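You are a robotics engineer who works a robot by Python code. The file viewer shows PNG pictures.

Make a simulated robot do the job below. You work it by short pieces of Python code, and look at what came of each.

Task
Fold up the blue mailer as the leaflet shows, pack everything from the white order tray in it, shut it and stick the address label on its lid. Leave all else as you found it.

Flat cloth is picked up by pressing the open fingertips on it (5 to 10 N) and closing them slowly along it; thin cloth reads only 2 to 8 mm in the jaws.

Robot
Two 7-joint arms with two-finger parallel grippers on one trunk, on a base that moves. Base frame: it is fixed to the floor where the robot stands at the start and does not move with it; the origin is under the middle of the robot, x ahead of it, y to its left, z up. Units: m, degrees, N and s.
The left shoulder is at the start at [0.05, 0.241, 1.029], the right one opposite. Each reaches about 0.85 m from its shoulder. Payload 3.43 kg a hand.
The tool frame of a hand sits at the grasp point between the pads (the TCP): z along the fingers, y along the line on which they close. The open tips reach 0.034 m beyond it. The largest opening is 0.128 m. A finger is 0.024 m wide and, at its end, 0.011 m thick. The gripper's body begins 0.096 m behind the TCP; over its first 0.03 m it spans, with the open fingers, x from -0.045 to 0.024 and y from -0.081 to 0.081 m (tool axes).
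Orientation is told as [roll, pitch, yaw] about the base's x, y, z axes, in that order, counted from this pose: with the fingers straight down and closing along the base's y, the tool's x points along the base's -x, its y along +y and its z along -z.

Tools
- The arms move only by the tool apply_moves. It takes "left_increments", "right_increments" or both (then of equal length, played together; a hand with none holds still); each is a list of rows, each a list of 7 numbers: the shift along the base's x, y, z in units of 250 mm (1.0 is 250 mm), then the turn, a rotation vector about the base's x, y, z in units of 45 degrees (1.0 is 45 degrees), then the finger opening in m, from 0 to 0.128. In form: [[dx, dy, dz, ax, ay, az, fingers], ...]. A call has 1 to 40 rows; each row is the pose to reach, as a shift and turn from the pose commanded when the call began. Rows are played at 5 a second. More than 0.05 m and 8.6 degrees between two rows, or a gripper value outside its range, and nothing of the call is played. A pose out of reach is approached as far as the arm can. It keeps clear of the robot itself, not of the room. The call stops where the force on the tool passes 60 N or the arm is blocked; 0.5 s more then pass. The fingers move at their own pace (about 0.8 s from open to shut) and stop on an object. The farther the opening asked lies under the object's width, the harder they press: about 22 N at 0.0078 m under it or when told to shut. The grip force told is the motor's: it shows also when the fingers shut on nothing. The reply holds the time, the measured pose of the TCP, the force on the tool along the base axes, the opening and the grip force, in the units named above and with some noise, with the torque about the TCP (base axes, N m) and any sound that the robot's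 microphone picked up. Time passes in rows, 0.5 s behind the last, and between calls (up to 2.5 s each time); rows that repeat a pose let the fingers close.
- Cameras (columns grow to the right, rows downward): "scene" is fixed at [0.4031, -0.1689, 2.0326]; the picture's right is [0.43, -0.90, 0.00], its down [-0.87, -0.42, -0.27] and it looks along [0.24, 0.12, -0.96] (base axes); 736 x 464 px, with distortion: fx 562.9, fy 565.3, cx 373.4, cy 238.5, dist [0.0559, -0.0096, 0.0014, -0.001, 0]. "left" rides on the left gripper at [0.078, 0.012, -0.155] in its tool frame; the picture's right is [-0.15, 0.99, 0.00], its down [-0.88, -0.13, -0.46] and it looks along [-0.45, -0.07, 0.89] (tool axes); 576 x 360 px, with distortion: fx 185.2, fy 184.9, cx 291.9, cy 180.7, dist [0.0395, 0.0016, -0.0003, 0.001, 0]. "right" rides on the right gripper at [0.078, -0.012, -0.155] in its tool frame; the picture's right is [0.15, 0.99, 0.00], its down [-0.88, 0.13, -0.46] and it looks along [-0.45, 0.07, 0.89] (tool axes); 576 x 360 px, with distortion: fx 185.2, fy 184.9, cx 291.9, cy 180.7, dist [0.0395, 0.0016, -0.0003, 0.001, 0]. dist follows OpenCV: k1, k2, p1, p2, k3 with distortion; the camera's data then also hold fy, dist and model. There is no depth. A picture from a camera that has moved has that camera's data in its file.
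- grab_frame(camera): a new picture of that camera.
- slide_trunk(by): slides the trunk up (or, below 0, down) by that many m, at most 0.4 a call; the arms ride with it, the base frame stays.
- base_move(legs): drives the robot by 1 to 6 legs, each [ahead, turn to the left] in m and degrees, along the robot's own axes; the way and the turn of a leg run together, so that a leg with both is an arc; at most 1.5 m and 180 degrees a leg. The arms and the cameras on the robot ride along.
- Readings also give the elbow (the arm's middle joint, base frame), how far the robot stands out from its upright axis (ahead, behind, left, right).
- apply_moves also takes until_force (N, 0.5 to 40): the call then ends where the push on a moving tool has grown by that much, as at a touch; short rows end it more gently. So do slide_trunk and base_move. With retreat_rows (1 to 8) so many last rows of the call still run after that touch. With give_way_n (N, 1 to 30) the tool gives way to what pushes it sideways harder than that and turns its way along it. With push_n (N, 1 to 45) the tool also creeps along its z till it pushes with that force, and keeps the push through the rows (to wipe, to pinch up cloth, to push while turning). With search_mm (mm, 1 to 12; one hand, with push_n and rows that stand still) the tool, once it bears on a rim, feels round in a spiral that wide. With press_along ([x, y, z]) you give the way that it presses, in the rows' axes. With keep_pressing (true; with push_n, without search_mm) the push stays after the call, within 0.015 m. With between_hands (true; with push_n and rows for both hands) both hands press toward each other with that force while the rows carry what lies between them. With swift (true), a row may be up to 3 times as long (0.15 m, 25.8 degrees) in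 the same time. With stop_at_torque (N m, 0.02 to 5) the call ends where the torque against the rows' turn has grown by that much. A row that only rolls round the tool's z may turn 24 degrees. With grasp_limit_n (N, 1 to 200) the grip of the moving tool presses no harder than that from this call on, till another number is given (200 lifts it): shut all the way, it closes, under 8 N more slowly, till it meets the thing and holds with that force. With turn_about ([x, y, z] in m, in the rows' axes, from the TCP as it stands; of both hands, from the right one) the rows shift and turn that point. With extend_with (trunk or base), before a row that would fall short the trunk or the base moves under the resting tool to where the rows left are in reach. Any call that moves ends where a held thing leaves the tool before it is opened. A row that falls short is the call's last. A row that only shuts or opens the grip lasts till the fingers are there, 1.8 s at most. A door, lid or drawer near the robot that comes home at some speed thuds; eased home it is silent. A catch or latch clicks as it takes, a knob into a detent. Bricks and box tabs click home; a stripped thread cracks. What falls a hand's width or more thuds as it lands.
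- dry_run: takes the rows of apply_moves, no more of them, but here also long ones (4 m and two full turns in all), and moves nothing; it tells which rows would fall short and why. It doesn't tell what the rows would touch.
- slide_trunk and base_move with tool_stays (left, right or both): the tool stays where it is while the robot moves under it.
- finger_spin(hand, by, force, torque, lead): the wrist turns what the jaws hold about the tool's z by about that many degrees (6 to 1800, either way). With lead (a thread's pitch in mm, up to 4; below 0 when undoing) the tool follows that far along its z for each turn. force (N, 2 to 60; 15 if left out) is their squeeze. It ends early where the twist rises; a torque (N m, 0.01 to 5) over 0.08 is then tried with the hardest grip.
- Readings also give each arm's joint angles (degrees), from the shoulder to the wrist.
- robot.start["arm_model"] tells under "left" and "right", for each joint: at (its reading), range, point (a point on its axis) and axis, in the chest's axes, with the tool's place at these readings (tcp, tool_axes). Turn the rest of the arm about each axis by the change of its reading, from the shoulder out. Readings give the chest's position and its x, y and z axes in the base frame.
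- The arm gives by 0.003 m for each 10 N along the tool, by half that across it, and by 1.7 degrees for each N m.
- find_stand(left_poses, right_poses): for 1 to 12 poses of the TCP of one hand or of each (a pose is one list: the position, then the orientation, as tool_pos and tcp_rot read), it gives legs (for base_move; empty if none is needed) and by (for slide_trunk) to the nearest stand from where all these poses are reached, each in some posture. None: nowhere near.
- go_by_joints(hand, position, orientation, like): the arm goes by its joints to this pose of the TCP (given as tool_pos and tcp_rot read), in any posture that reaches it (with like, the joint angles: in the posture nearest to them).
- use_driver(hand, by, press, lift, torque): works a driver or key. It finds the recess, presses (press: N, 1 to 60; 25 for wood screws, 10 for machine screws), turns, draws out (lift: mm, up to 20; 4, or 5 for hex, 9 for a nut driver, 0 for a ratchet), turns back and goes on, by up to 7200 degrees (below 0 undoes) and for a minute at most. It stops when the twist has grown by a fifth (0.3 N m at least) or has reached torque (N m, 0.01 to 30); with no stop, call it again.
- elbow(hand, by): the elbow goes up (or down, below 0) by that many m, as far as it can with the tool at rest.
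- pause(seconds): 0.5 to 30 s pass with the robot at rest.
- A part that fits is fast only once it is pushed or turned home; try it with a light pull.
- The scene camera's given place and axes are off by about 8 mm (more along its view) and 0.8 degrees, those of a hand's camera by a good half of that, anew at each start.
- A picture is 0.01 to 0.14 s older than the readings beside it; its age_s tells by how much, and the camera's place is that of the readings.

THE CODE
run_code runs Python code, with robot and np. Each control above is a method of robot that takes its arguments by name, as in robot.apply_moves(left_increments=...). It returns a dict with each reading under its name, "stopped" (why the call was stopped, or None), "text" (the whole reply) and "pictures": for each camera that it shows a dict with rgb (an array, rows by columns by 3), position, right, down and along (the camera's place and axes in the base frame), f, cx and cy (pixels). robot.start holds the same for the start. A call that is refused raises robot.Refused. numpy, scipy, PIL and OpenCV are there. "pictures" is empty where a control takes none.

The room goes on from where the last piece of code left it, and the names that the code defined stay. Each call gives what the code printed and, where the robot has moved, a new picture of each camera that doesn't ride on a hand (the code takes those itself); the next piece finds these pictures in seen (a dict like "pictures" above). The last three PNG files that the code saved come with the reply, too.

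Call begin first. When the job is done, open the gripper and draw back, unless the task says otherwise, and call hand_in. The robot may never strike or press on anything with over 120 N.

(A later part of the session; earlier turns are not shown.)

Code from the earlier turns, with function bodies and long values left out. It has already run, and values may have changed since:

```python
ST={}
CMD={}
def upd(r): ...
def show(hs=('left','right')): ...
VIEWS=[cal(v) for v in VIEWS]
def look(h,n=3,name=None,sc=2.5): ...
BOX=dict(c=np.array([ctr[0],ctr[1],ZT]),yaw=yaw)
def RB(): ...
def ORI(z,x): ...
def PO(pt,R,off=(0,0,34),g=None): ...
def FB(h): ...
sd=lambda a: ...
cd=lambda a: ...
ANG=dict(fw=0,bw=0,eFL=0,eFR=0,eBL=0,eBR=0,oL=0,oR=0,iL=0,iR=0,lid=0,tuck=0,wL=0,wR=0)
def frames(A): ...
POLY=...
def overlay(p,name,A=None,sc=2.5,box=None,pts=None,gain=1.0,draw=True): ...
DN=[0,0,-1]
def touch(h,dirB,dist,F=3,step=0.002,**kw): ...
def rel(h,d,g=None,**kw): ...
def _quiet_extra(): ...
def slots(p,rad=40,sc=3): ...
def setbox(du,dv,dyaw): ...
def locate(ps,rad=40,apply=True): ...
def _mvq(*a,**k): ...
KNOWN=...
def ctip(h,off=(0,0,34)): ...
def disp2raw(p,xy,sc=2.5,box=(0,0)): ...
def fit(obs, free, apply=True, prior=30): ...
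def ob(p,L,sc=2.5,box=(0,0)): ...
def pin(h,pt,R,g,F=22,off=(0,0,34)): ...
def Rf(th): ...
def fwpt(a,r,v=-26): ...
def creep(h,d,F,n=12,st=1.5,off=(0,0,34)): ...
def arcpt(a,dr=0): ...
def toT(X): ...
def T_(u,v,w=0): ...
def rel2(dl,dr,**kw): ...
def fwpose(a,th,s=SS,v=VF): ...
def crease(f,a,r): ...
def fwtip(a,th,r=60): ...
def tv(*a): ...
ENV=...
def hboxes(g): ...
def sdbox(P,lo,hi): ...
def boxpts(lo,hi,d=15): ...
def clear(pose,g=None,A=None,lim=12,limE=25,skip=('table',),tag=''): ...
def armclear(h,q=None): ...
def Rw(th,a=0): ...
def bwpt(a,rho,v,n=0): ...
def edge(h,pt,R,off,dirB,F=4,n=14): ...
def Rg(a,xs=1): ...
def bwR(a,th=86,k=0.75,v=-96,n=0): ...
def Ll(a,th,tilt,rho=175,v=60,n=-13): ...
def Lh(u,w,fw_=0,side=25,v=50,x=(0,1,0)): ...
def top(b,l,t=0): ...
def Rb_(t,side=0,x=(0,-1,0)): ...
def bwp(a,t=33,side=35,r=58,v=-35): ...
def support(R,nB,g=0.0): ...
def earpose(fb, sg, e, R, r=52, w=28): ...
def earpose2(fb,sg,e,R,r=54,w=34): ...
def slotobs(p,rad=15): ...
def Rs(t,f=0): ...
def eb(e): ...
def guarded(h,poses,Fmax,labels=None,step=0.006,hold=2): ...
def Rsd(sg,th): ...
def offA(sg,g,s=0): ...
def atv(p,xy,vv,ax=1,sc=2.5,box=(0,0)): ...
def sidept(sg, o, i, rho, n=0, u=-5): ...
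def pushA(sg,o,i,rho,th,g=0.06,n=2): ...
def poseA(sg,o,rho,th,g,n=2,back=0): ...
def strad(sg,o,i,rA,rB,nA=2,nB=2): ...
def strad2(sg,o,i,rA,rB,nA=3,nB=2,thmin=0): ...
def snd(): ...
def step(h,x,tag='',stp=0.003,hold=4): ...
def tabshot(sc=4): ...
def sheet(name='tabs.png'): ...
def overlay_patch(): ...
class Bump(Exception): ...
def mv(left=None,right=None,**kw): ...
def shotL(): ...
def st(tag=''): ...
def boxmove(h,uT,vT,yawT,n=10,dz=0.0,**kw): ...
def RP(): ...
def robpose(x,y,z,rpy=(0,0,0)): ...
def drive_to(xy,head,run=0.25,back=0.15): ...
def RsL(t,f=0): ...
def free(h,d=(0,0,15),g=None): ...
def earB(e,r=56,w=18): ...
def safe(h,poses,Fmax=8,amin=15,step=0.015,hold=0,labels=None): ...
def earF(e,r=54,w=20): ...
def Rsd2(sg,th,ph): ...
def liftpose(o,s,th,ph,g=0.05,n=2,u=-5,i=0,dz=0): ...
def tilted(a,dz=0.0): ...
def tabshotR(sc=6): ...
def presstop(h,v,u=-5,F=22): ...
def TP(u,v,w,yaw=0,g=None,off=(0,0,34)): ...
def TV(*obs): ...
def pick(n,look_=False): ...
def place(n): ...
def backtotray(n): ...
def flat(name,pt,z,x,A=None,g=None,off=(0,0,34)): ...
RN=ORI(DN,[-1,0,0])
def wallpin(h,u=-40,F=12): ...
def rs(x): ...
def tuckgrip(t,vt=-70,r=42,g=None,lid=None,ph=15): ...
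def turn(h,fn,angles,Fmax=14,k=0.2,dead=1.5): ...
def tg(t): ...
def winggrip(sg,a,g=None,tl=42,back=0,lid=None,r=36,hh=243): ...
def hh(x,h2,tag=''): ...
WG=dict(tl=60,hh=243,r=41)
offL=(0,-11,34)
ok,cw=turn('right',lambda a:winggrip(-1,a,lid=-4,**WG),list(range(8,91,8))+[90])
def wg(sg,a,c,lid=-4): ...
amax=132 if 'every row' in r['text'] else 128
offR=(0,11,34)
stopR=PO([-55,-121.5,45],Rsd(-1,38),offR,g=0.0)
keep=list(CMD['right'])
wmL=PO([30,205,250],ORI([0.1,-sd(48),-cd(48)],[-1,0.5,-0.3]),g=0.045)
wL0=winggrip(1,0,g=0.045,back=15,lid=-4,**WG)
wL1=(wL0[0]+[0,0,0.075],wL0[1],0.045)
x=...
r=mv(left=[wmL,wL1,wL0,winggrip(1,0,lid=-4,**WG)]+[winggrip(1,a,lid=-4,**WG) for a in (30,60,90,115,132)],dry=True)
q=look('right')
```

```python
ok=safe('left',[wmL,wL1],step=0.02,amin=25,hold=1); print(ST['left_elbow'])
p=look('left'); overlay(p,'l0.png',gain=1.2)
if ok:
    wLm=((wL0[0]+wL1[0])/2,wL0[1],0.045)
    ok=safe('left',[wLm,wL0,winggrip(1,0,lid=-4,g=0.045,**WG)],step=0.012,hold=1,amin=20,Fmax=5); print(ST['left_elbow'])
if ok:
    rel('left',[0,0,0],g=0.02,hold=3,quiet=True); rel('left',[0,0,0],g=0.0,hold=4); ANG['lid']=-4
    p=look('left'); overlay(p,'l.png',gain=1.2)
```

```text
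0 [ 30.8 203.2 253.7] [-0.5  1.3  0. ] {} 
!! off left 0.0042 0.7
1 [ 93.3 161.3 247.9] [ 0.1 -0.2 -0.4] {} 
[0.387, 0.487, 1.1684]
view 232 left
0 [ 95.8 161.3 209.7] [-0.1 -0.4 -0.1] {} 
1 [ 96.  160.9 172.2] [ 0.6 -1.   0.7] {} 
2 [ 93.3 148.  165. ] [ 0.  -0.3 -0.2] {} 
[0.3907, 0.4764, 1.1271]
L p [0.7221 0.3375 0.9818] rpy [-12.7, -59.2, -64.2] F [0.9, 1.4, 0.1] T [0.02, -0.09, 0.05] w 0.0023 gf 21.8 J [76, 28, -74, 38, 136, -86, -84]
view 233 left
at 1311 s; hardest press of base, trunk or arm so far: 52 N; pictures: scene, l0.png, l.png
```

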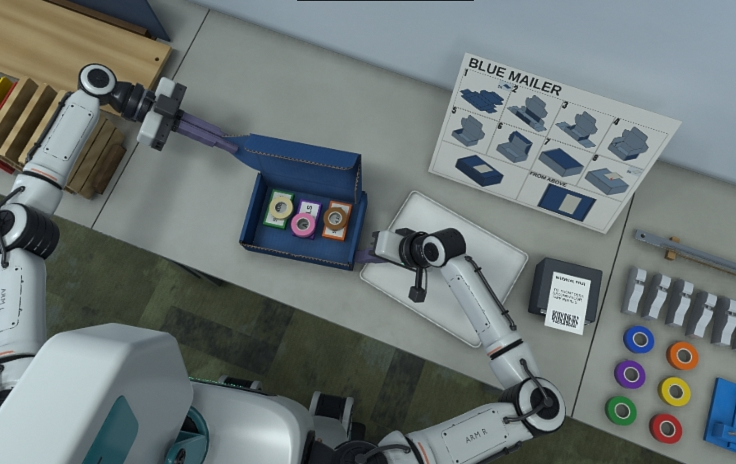

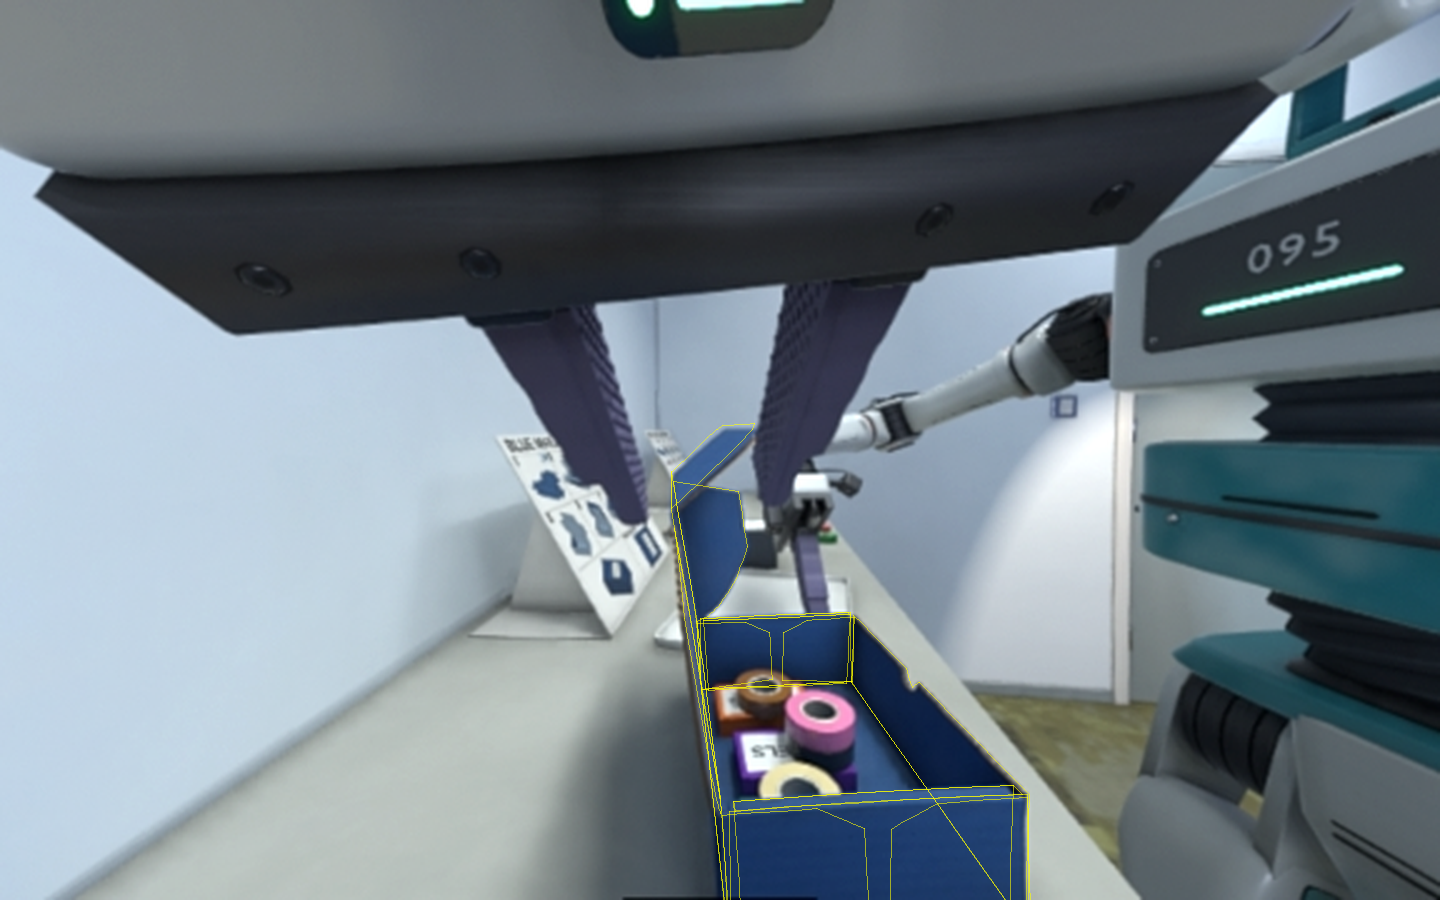

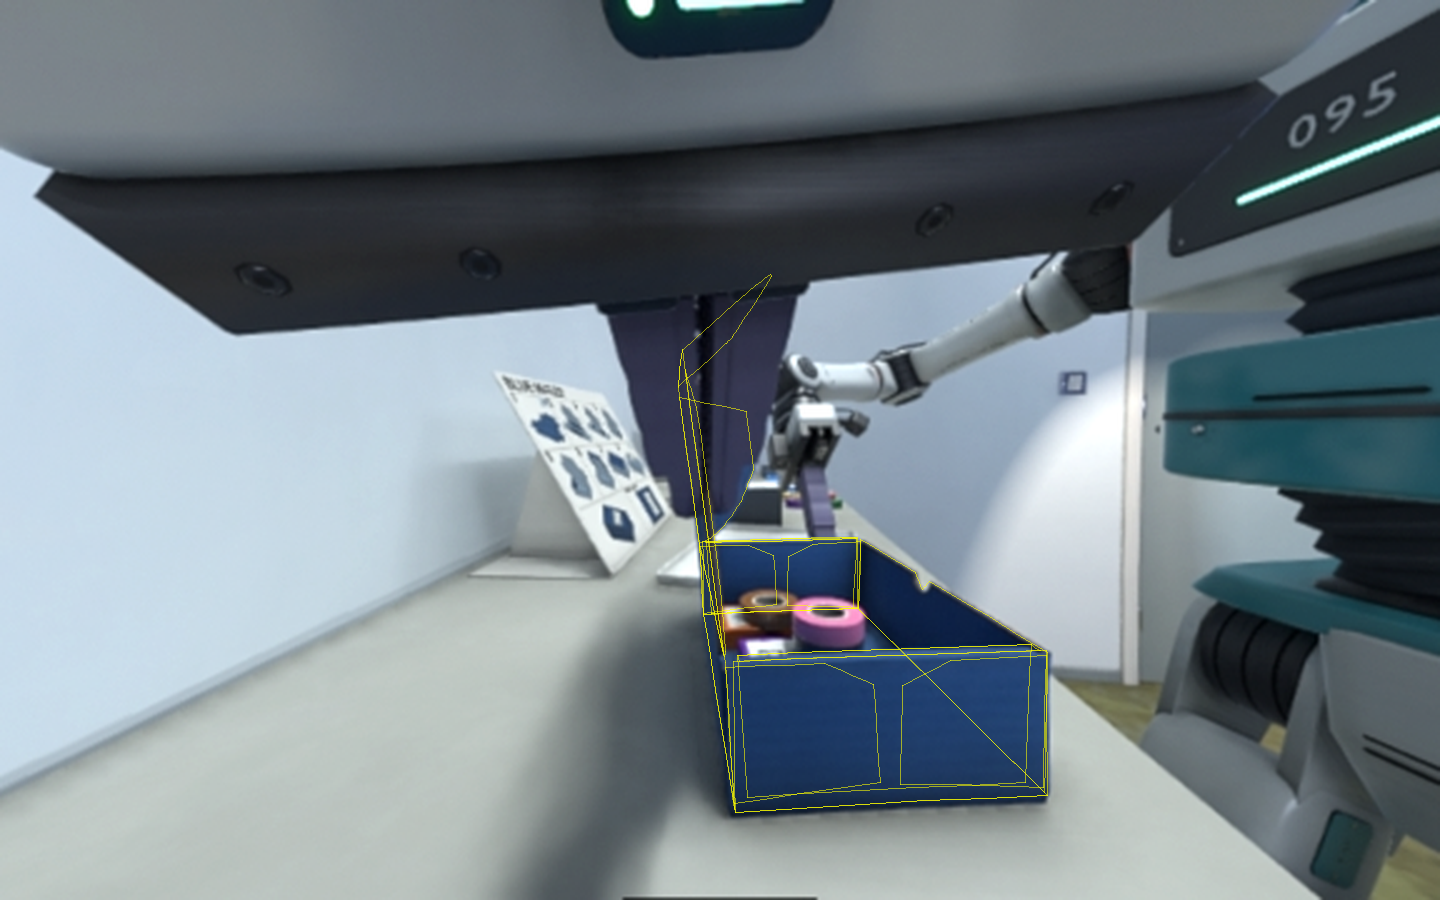

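```python
def turn(h,fn,angles,Fmax=14,k=0.2,dead=2.0):
    c_=np.zeros(3)
    for a in angles:
        x=fn(a); r=mv(**{h:[(x[0]+RB()@c_/1000,x[1],None)]},step=0.008,ang=5,hold=1,quiet=True); f=FB(h); ac=armclear(h)
        print(a,f.round(1),c_.round(1),ST[h+'_width'],'elbow z',ST[h+'_elbow'][2],ac,snd() or '')
        if np.linalg.norm(f)>Fmax or r['stopped'] or (ac and min(ac.values())<25): print('GUARD'); return False,c_
        c_+=k*np.sign(f)*np.maximum(np.abs(f)-dead,0)
    return True,c_
ok,cl=turn('left',lambda a:winggrip(1,a,lid=-4,**WG),list(range(8,129,8))+[132])
print(FB('right')); show(['left'])
if ok:
    s=look('scene'); overlay(s,'s.png',A=dict(ANG,wL=132),sc=5,box=(205,90,415,290))
    ok,_=turn('left',lambda a:wg(1,a,cl),[120,108,96,87])
    rel('left',[0,0,0],g=0.03,hold=5,quiet=True)
    ANG['wL']=87; p=look('left'); overlay(p,'l.png',gain=1.3)
```

```text
8 [ 0.  -0.2 -0.6] [0. 0. 0.] 0.0023 elbow z 1.1254 {} 
16 [ 0.8  0.7 -0.3] [0. 0. 0.] 0.0023 elbow z 1.1255 {} 
24 [ 0.2  1.8 -0.6] [0. 0. 0.] 0.0023 elbow z 1.1296 {} 
32 [ 1.1  1.9 -0.5] [0. 0. 0.] 0.0023 elbow z 1.1494 {} 
40 [ 0.4  1.9 -0.5] [0. 0. 0.] 0.0023 elbow z 1.1739 {} 
48 [1.3 2.1 2.3] [0. 0. 0.] 0.0023 elbow z 1.1792 {} 
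56 [0.9 1.4 0.4] [0.  0.  0.1] 0.0023 elbow z 1.1826 {} 
64 [0.6 2.  0.4] [0.  0.  0.1] 0.0023 elbow z 1.1672 {} 
72 [1.4 2.  2.6] [0.  0.  0.1] 0.0023 elbow z 1.1591 {} 
80 [ 0.5  1.1 -0.3] [0.  0.  0.2] 0.0023 elbow z 1.1537 {} 
88 [2.  3.6 1.1] [0.  0.  0.2] 0.0023 elbow z 1.148 {} 
96 [2.1 3.2 0.4] [0.  0.4 0.2] 0.0023 elbow z 1.1512 {} 
104 [1.4 2.7 1.1] [0.  0.6 0.2] 0.0023 elbow z 1.1437 {} 
112 [1.5 2.8 0.9] [0.  0.7 0.2] 0.0023 elbow z 1.1379 {} 
120 [1.9 2.9 0.8] [0.  0.9 0.2] 0.0023 elbow z 1.15 {} 
128 [1.  3.  1.7] [0.  1.1 0.2] 0.0023 elbow z 1.1596 {} 
132 [0.  1.2 3.1] [0.  1.3 0.2] 0.0023 elbow z 1.1563 {} 
[-1.5068 -1.7719 -1.    ]
L p [0.7015 0.2155 0.9897] rpy [8.1, -54.8, 49.9] F [-0.3, 1.2, 3.1] T [-0.01, -0.18, -0.01] w 0.0023 gf 21.7 J [86, -5, -96, 78, 40, -116, 112]
view 234 scene
120 [-0.6  0.3  0.5] [0. 0. 0.] 0.0023 elbow z 1.1597 {} 
108 [0.8 0.7 3.5] [0. 0. 0.] 0.0023 elbow z 1.1636 {} 
96 [0.7 1.6 0.5] [0.  0.  0.3] 0.0023 elbow z 1.1677 {} 
87 [ 0.2  0.8 -0.8] [0.  0.  0.3] 0.0023 elbow z 1.1675 {} 
view 235 left
at 1331 s; hardest press of base, trunk or arm so far: 52 N; pictures: scene, s.png, l.png
```

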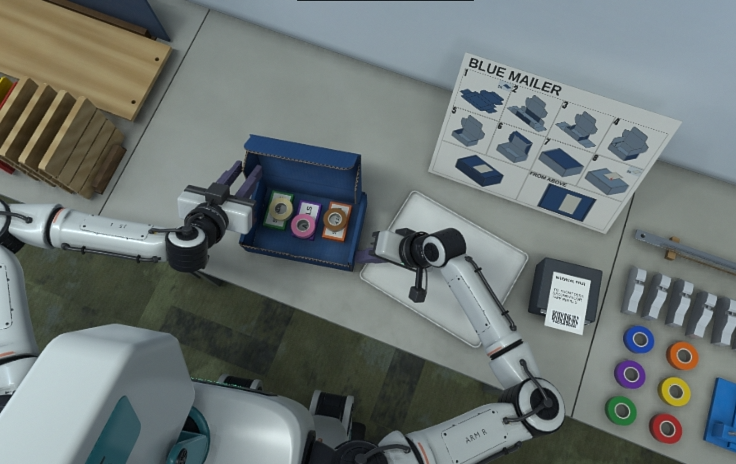

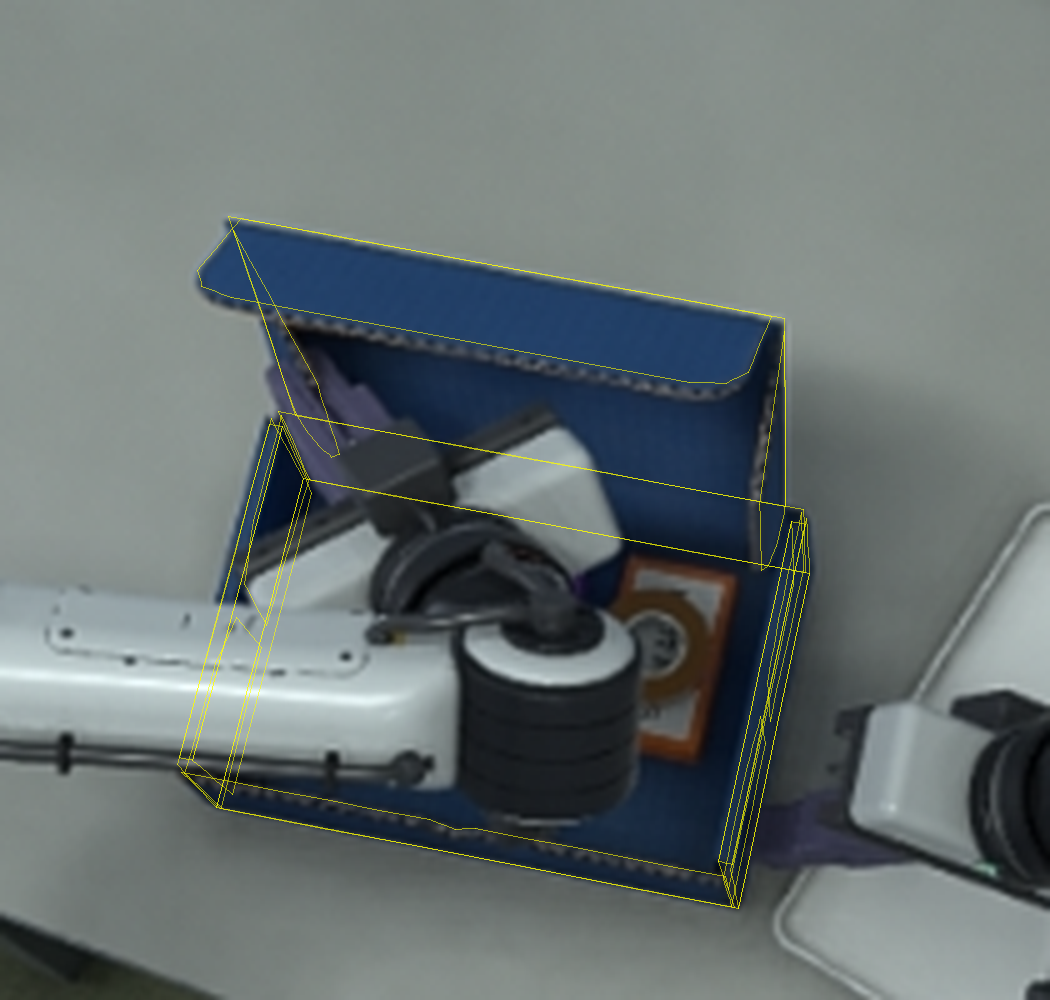

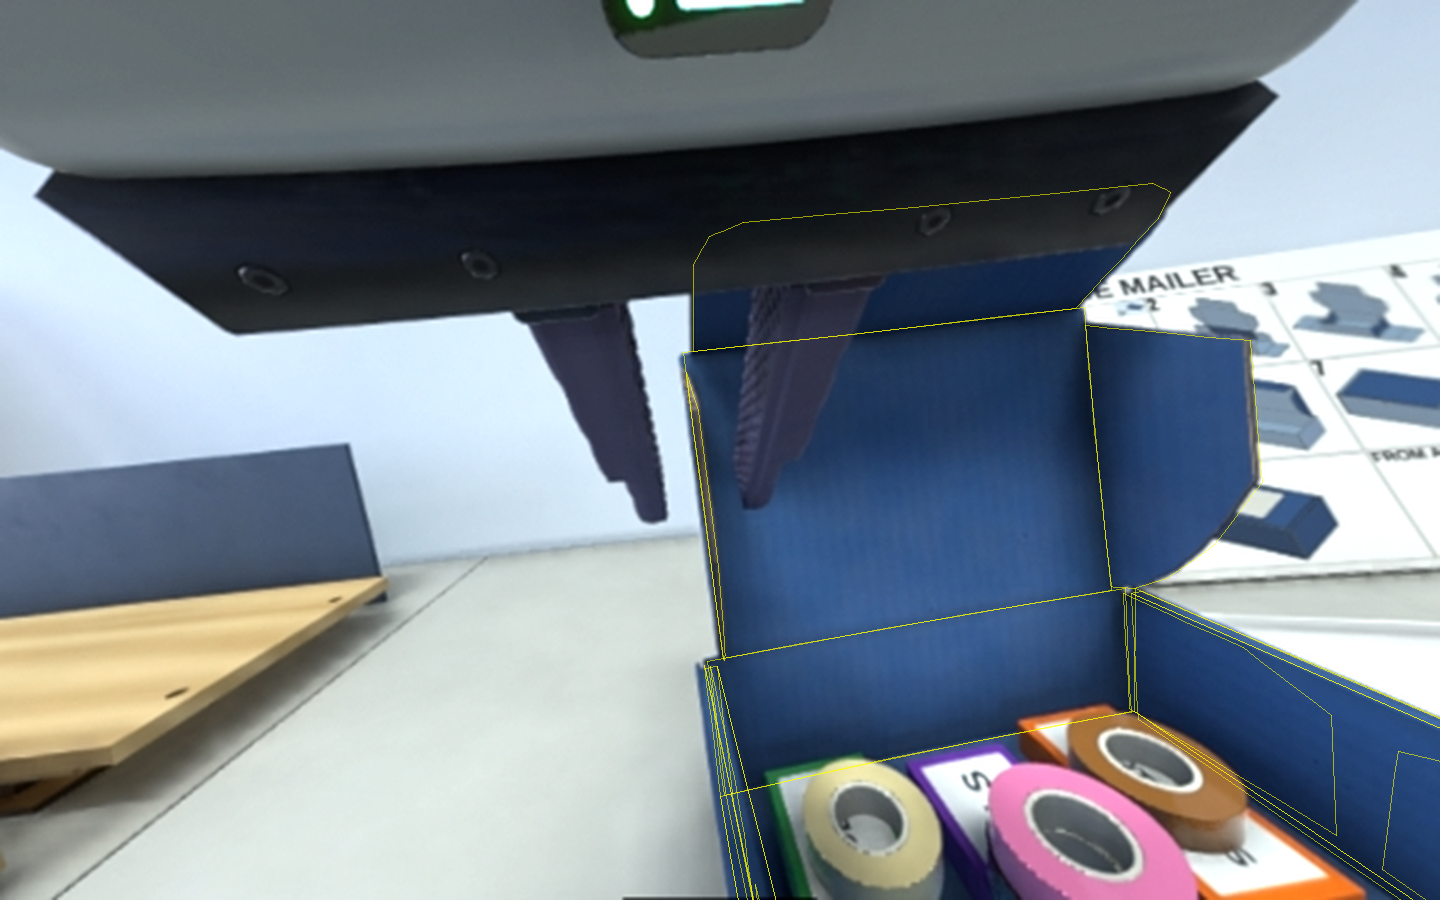

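```python
import inspect
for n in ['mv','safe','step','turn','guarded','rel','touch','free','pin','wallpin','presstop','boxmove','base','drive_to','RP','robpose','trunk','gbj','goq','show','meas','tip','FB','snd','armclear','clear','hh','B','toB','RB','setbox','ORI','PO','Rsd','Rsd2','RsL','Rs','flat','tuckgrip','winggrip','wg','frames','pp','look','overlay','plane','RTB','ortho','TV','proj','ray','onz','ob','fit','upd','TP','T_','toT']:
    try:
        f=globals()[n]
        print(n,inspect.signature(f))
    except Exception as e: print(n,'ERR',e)
print(ANG); print(BOX); print(POLY.keys())
for k,v in POLY.items(): print(k,v)
print(ENV)
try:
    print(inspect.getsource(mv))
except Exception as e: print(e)
show()
```

```text
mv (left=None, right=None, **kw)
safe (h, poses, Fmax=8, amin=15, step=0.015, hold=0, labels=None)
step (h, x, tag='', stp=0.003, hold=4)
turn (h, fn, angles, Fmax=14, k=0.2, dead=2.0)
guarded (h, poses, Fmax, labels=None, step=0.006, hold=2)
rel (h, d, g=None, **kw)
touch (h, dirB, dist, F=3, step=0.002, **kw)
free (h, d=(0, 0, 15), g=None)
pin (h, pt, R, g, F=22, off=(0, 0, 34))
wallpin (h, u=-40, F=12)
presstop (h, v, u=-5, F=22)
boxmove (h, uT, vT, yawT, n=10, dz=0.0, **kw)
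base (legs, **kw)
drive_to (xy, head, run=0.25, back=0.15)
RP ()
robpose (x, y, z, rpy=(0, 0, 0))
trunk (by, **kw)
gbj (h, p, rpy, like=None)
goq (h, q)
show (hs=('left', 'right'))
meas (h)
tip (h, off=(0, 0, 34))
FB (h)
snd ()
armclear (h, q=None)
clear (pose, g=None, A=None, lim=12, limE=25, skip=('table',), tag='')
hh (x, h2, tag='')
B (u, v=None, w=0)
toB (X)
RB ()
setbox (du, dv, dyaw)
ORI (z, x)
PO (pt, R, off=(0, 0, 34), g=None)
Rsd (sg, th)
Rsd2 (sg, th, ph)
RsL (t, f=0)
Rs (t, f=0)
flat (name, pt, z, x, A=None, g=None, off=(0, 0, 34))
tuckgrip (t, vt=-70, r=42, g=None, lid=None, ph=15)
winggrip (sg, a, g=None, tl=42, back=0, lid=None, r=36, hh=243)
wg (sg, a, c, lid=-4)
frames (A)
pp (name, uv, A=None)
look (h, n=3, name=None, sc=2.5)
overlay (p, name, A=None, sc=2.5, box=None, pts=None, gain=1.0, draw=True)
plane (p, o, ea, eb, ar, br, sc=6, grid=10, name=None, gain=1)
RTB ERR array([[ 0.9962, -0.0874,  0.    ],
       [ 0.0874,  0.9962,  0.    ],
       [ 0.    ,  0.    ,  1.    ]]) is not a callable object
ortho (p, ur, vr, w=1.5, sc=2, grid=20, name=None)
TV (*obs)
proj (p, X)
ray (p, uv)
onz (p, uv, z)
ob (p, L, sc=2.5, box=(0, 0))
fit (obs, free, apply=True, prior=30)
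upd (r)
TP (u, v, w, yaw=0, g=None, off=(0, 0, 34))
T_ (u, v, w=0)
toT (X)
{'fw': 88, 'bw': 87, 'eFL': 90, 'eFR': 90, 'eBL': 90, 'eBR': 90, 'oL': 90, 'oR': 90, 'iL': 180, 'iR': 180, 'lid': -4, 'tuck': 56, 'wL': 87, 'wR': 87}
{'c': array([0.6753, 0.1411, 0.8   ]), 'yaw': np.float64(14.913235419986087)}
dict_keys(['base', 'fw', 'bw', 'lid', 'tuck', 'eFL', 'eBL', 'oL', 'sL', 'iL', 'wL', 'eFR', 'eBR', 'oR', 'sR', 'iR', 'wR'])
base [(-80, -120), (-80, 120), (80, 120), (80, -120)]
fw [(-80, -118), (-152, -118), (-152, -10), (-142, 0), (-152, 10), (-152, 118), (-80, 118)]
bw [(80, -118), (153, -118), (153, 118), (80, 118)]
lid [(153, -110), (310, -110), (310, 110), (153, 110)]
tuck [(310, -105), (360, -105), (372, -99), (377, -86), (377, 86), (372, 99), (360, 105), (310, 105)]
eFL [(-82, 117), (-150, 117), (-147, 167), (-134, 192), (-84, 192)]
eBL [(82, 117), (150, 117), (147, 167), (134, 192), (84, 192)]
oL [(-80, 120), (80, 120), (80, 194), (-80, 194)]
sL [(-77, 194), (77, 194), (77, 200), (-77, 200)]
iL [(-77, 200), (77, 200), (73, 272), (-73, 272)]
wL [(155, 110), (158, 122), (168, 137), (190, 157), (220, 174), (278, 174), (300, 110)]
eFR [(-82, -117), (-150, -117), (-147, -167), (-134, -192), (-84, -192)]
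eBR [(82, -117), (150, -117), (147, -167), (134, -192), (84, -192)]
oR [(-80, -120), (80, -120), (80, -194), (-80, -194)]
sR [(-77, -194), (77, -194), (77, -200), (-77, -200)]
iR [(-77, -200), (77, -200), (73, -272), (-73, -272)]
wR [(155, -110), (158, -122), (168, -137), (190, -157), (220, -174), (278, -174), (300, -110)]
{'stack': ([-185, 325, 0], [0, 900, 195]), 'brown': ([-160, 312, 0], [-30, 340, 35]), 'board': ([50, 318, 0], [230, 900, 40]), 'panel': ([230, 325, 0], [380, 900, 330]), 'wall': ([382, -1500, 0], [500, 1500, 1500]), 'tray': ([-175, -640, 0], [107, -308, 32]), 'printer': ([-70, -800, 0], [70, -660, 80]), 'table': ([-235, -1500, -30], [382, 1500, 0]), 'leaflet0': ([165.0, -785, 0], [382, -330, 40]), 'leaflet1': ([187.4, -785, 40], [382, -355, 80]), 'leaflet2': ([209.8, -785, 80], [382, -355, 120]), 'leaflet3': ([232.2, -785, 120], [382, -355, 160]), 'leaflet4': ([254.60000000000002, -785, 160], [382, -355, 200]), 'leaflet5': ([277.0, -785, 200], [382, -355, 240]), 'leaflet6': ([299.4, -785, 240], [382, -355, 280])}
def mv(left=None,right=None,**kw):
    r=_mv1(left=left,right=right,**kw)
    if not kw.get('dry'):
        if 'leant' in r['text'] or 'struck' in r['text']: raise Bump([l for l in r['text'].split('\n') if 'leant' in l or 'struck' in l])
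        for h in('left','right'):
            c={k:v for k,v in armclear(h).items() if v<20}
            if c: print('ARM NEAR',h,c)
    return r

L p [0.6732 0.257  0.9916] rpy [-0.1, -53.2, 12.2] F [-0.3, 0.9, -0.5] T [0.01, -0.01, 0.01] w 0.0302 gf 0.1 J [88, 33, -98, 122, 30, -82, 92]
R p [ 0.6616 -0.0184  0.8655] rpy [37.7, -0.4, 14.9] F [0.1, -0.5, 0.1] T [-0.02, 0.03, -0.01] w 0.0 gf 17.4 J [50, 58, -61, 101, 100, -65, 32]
at 1331 s; hardest press of base, trunk or arm so far: 52 N; pictures: none, as the robot has not moved
```

```python
print(WG)
safe('left',[winggrip(1,87,back=20,lid=-4,g=0.03,**WG),winggrip(1,87,back=55,lid=-4,g=0.03,**WG)])
pl=look('left',name='l.png'); pr=look('right',name='r.png'); ps=look('scene')
overlay(ps,'s.png',sc=4,box=(200,60,440,260))
show()
```

```text
{'tl': 60, 'hh': 243, 'r': 41}
0 [ 38.3 111.9 182.4] [-0.4  0.   0.1] {} 
1 [  9.  112.9 203.9] [ 0.3  0.  -0.8] {} 
view 236 left
view 237 right
view 238 scene
L p [0.6283 0.2469 1.0243] rpy [-0.2, -53.2, 12.2] F [0.3, 0.1, -0.8] T [0.02, 0.01, -0.02] w 0.0302 gf 0.1 J [91, 34, -94, 131, 35, -90, 94]
R p [ 0.6617 -0.0184  0.8655] rpy [37.7, -0.4, 14.8] F [-0.6, -0.7, 1.1] T [-0.02, 0.0, 0.03] w 0.0 gf 17.0 J [50, 58, -61, 101, 100, -65, 32]
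at 1333 s; hardest press of base, trunk or arm so far: 52 N; pictures: scene, l.png, r.png, s.png
```

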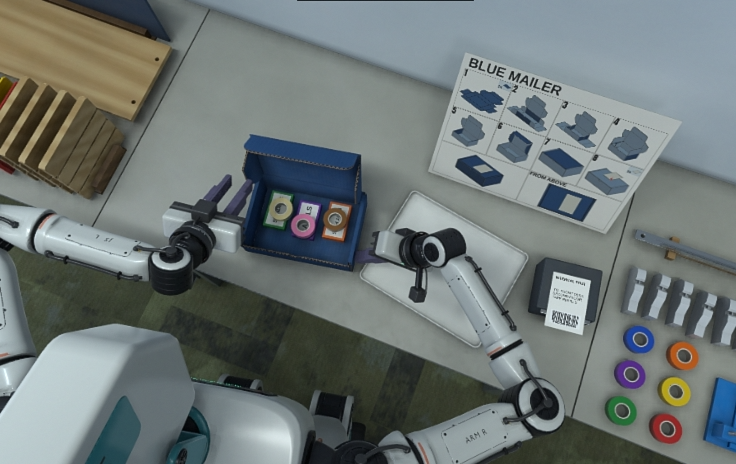

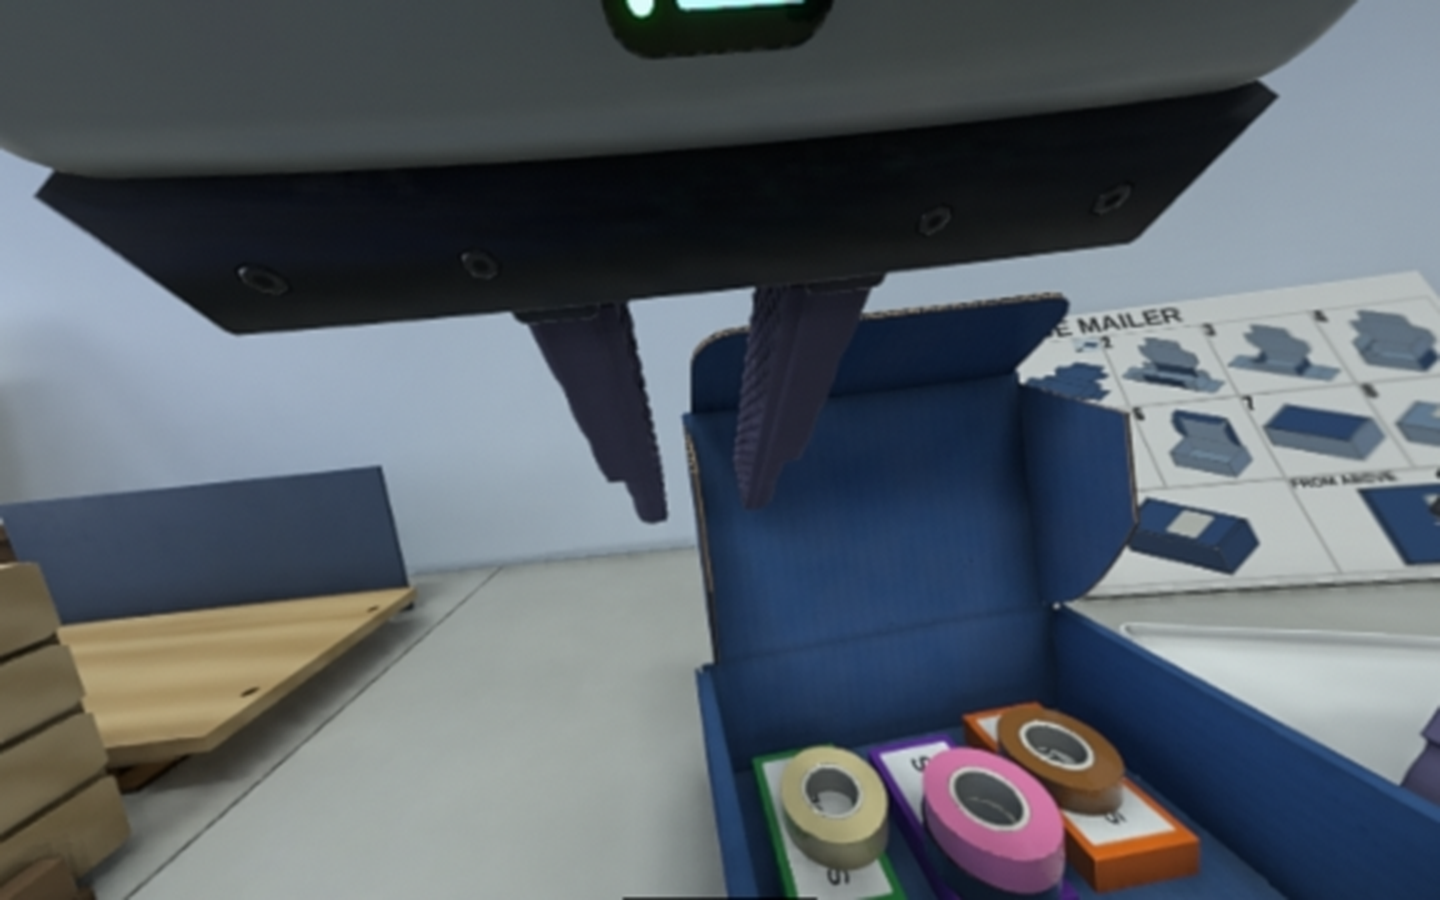

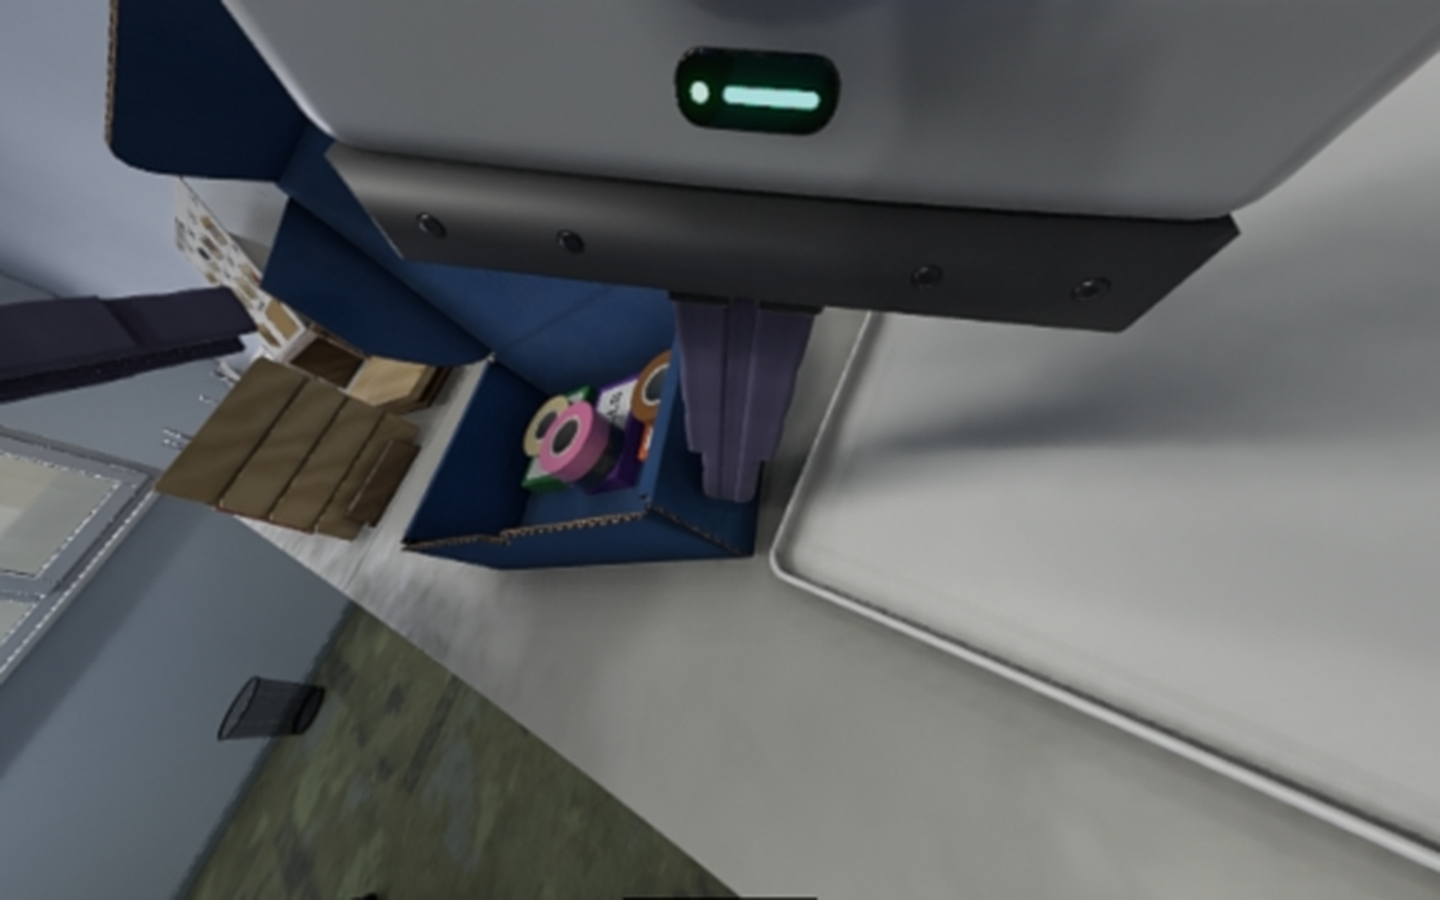

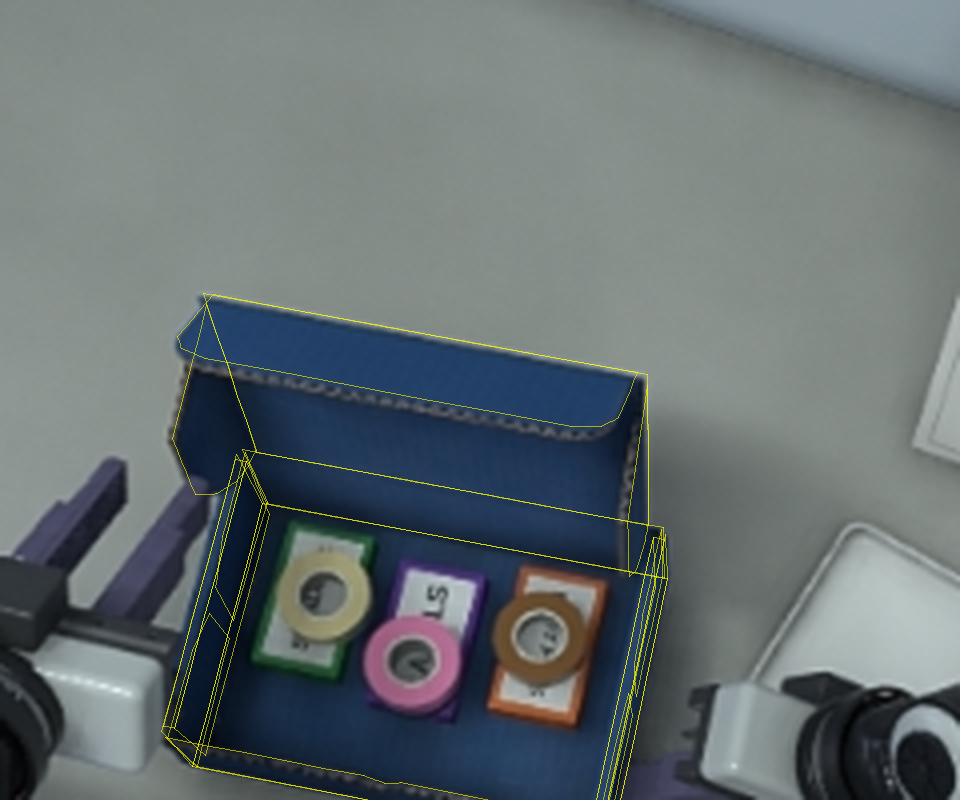

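```python
for lid in (-4,58,93):
    A=dict(ANG,lid=lid,tuck=90); T=frames(A)
    print(lid,[ (T[n]@np.r_[p,1])[:3].round(1).tolist() for n,p in (('bw',[105,0,0]),('bw',[153,0,0]),('lid',[153,0,0]),('lid',[310,0,0]),('tuck',[310,0,0]),('tuck',[377,0,0]),('fw',[-152,50,2.7]),('wL',[250,174,0]),('wL',[250,112,0]))])
RBk=RsL(45,-8)
R0=CMD['left'][1]
Lp=[PO([5,200,215],R0,g=0.0),PO([60,200,190],RBk,g=0.0),PO([120,165,110],RBk,g=0.0),PO([118,70,25],RBk,g=0.0),PO([97,70,25],RBk,g=0.0)]
for i,x in enumerate(Lp): clear(x,tag=str(i))
r=mv(left=Lp,dry=True)
overlay(VIEWS[236],'l.png',sc=2.5)
```

```text
-4 [[82.3, 0.0, 25.9], [84.8, 0.0, 73.8], [84.8, 0.0, 73.8], [103.9, 0.0, 229.6], [103.1, 0.0, 230.7], [36.6, 0.0, 238.9], [-80.8, 50.0, 73.0], [32.3, 114.3, 178.0], [93.7, 111.1, 170.4]]
58 [[82.3, 0.0, 25.9], [84.8, 0.0, 73.8], [84.4, 0.0, 74.7], [-44.2, 0.0, 164.8], [-45.6, 0.0, 164.5], [-84.0, 0.0, 109.6], [-80.8, 50.0, 73.0], [-32.3, 114.3, 77.2], [3.2, 111.1, 127.9]]
93 [[82.3, 0.0, 25.9], [84.8, 0.0, 73.8], [83.8, 0.0, 74.9], [-73.2, 0.0, 74.9], [-74.2, 0.0, 73.9], [-74.2, 0.0, 6.9], [-80.8, 50.0, 73.0], [-13.2, 114.3, 10.0], [-13.2, 111.1, 72.0]]
0 {}
1 {}
2 {}
3 {}
4 {'f-/bw': 4, 'F-/bw': 3, 'F-/lid': 5, 'f-/eBL': 10, 'F-/eBL': 3, 'F-/oL': 7, 'F-/iL': 10, 'F-/wL': 6}
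dry 26 left hand would fall short: row 20, 21, 22, 23, 24, 25, 26 (row 20: the arm is stretched; short by 0.027 m and 0.0 degrees; the last pose is in reach with the trunk moved by -0.05 m; with extend_with the robot looks for a place from which the rows are in reach)
at 1333 s; hardest press of base, trunk or arm so far: 52 N; pictures: scene, l.png
```

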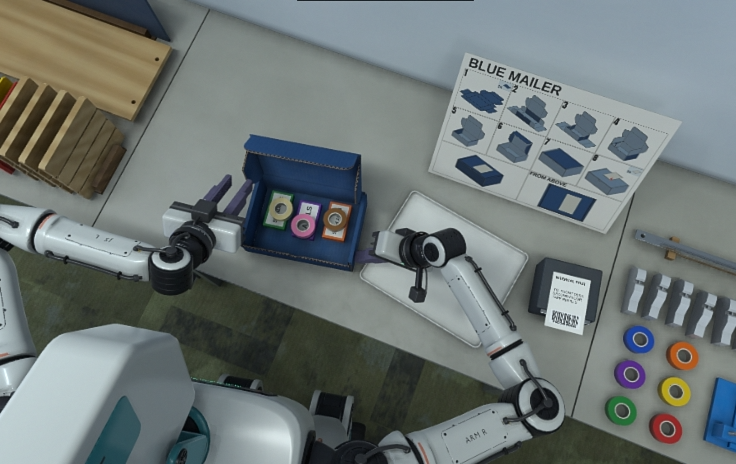

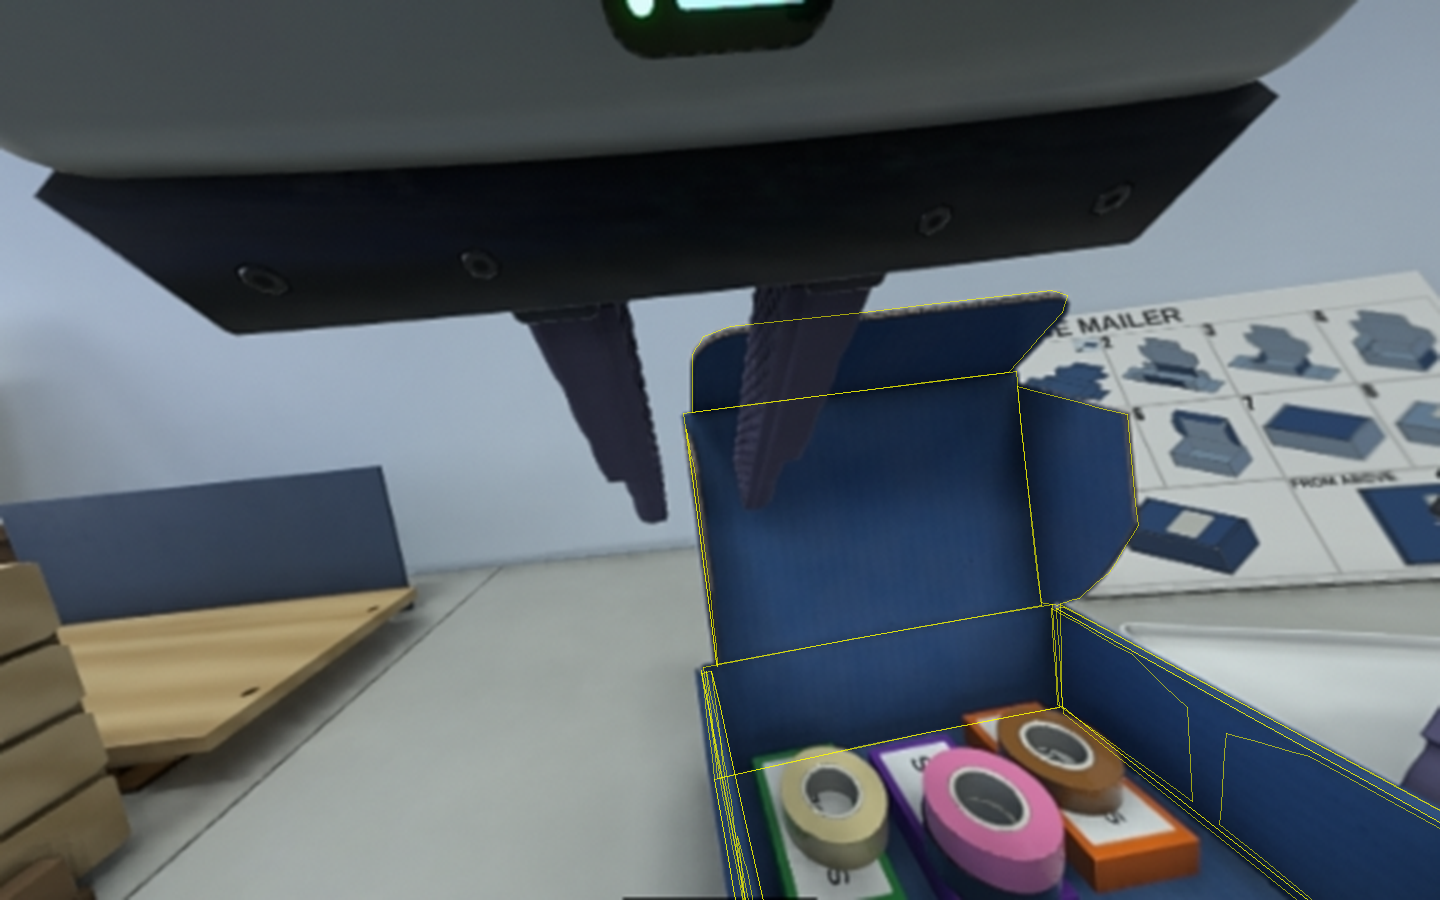

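```python
RBk=RsL(45,0)
Lp=[PO([5,200,215],R0,g=0.0),PO([60,200,190],RBk,g=0.0),PO([112,165,120],RBk,g=0.0),PO([113,66,22],RBk,g=0.0),PO([107,66,22],RBk,g=0.0)]
for i,x in enumerate(Lp): clear(x,tag=str(i))
r=mv(left=Lp,dry=True)
def Aof(al,th): return dict(ANG,lid=180-ANG['bw']-al,tuck=th)
def pt3(n,p,A): return (frames(A)[n]@np.r_[p,1.0])[:3]
def strad(al,th,d,r=None,g=None,tilt=0,v=80,sx=1,lift=0):
    # finger B's inner tip edge on the lid, d behind the crease; finger A on the tuck at r (or opening g, tilt>0: tips toward robot)
    A=Aof(al,th); PB=pt3('lid',[310-d,v,-lift],A)
    if r is not None:
        PA=pt3('tuck',[310+r,v,0],A); e=PA-PB; g=np.linalg.norm(e); e=e/g; tilt=np.degrees(np.arctan2(e[2],-e[0]))
    e=np.array([-cd(tilt),0,sd(tilt)]); R=ORI([-sd(tilt),0,-cd(tilt)],[0,sx,0])
    strad.info=(round(g,1),round(tilt,1))
    return PO(PB+e*g/2,R,g=g/1000)
for sx in (1,-1):
    W=[PO([-55,-160,110],Rsd(-1,38),offR,g=0.0),PO([-90,-170,260],RN,g=0.11),PO([-20,-100,310],ORI(DN,[0,sx,0]),g=0.11),PO([60,80,310],ORI(DN,[0,sx,0]),g=0.11),strad(97,57,20,g=110,sx=sx,lift=6),strad(65,57,35,g=110,sx=sx),strad(35,57,45,45,sx=sx),strad(35,104,45,45,sx=sx),strad(15,95,45,g=70,sx=sx),strad(0,90,40,g=70,sx=sx)]
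    print(sx); r=mv(right=W,dry=True)
print(robot.start['arm_model']['right'])
```

```text
0 {}
1 {}
2 {}
3 {'F-/lid': 11, 'F-/wL': 11}
4 {'F-/bw': 6, 'F-/lid': 5, 'F-/eBL': 6, 'F-/oL': 10, 'F-/wL': 5}
dry 26 every row is in reach
1
dry 40 right hand would fall short: row 25, 26, 27, 36, 37, 38, 39, 40 (row 25: the arm would meet the robot's body; short by 0.024 m and 0.0 degrees; the last pose is in reach with the trunk moved by -0.05 m; with extend_with the robot looks for a place from which the rows are in reach)
-1
dry 40 right hand would fall short: row 25, 26, 36, 37, 38, 39, 40 (row 25: the arm would meet the robot's body; short by 0.02 m and 0.0 degrees; the last pose is in reach with the trunk moved by -0.05 m; with extend_with the robot looks for a place from which the rows are in reach)
{'at': [118.29, -3.58, 71.93, 91.14, 59.96, 106.98, 83.27], 'range': [[-66.0, 170.0], [-23.0, 147.0], [-147.0, 147.0], [2.0, 144.0], [-164.0, 164.0], [-115.0, 115.0], [-172.0, 172.0]], 'point': [[0.05, -0.1768, 0.0], [0.05, -0.2412, 0.0], [0.1317, -0.2353, 0.044], [0.3205, -0.2408, 0.1527], [0.3273, -0.3311, 0.1902], [0.3044, -0.5248, 0.2498], [0.3045, -0.5248, 0.1948]], 'axis': [[0.0, -1.0, 0.0], [0.4739, 0.0, -0.8806], [0.8789, 0.0625, 0.473], [0.4676, -0.3096, -0.828], [-0.1121, -0.9499, 0.2918], [0.9931, -0.1172, 0.0001], [0.0001, 0.0001, -1.0]], 'slides': [False, False, False, False, False, False, False], 'tcp': [0.3045, -0.5248, 0.0138], 'tool_axes': [[-1.0, 0.0, -0.0001], [0.0, 1.0, 0.0001], [0.0001, 0.0001, -1.0]]}
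at 1333 s; hardest press of base, trunk or arm so far: 52 N; pictures: scene
```

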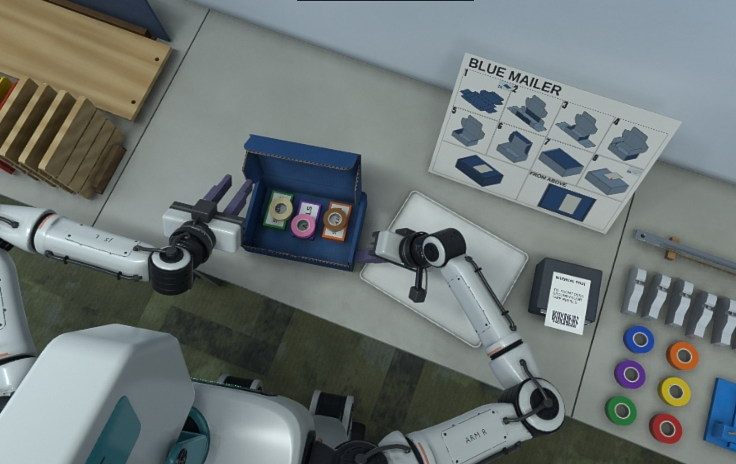

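```python
def strad(al,th,d,r=None,g=None,tilt=0,v=55,sx=1,lift=0,lean=0):
    A=Aof(al,th); PB=pt3('lid',[310-d,v,-lift],A)
    if r is not None:
        PA=pt3('tuck',[310+r,v,0],A); e=PA-PB; g=np.linalg.norm(e); e=e/g; tilt=np.degrees(np.arctan2(e[2],-e[0]))
    e=np.array([-cd(tilt),0,sd(tilt)]); z=np.array([-sd(tilt),0,-cd(tilt)])*cd(lean)+np.array([0,sd(lean),0]); R=ORI(z,[0,sx,0])
    strad.info=(round(g,1),round(tilt,1))
    return PO(PB+e*g/2,R,off=((-12*sx if lean else 0),0,34),g=g/1000)
for v_,ln in ((50,0),(30,0),(55,8),(55,15)):
  for sx in (1,-1):
    K=dict(sx=sx,v=v_,lean=ln)
    W=[PO([-55,-160,110],Rsd(-1,38),offR,g=0.0),PO([-90,-170,260],RN,g=0.11),PO([-20,-100,310],ORI(DN,[0,sx,0]),g=0.11),PO([60,v_,310],strad(97,57,20,g=110,**K)[1],g=0.11),strad(97,57,20,g=110,lift=6,**K),strad(65,57,35,g=110,**K),strad(35,57,45,45,**K),strad(35,104,45,45,**K),strad(15,95,45,g=70,**K),strad(0,90,40,g=70,**K)]
    print(v_,ln,sx,end=' '); r=mv(right=W,dry=True)
```

```text
50 0 1 dry 40 right hand would fall short: row 24, 39, 40 (row 24: the arm would meet the robot's body; short by 0.005 m and 0.0 degrees; the last pose is in reach with the trunk moved by -0.05 m; with extend_with the robot looks for a place from which the rows are in reach)
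50 0 -1 dry 40 right hand would fall short: row 39, 40 (row 39: the arm would meet the other arm; short by 0.005 m and 0.0 degrees; the last pose is in reach with the trunk moved by -0.05 m; with extend_with the robot looks for a place from which the rows are in reach)
30 0 1 dry 40 right hand would fall short: row 40 (row 40: the arm would meet the other arm; short by 0.012 m and 0.0 degrees; the last pose is in reach with the trunk moved by -0.05 m; with extend_with the robot looks for a place from which the rows are in reach)
30 0 -1 dry 40 right hand would fall short: row 40 (row 40: the arm would meet the other arm; short by 0.011 m and 0.0 degrees; the last pose is in reach with the trunk moved by -0.05 m; with extend_with the robot looks for a place from which the rows are in reach)
55 8 1 dry 40 right hand would fall short: row 40 (row 40: the arm would meet the other arm; short by 0.015 m and 0.0 degrees; the last pose is in reach with the trunk moved by -0.05 m; with extend_with the robot looks for a place from which the rows are in reach)
55 8 -1 dry 40 right hand would fall short: row 40 (row 40: the arm would meet the other arm; short by 0.015 m and 0.0 degrees; the last pose is in reach with the trunk moved by -0.05 m; with extend_with the robot looks for a place from which the rows are in reach)
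55 15 1 dry 40 every row is in reach
55 15 -1 dry 40 every row is in reach
at 1333 s; hardest press of base, trunk or arm so far: 52 N; pictures: scene
```

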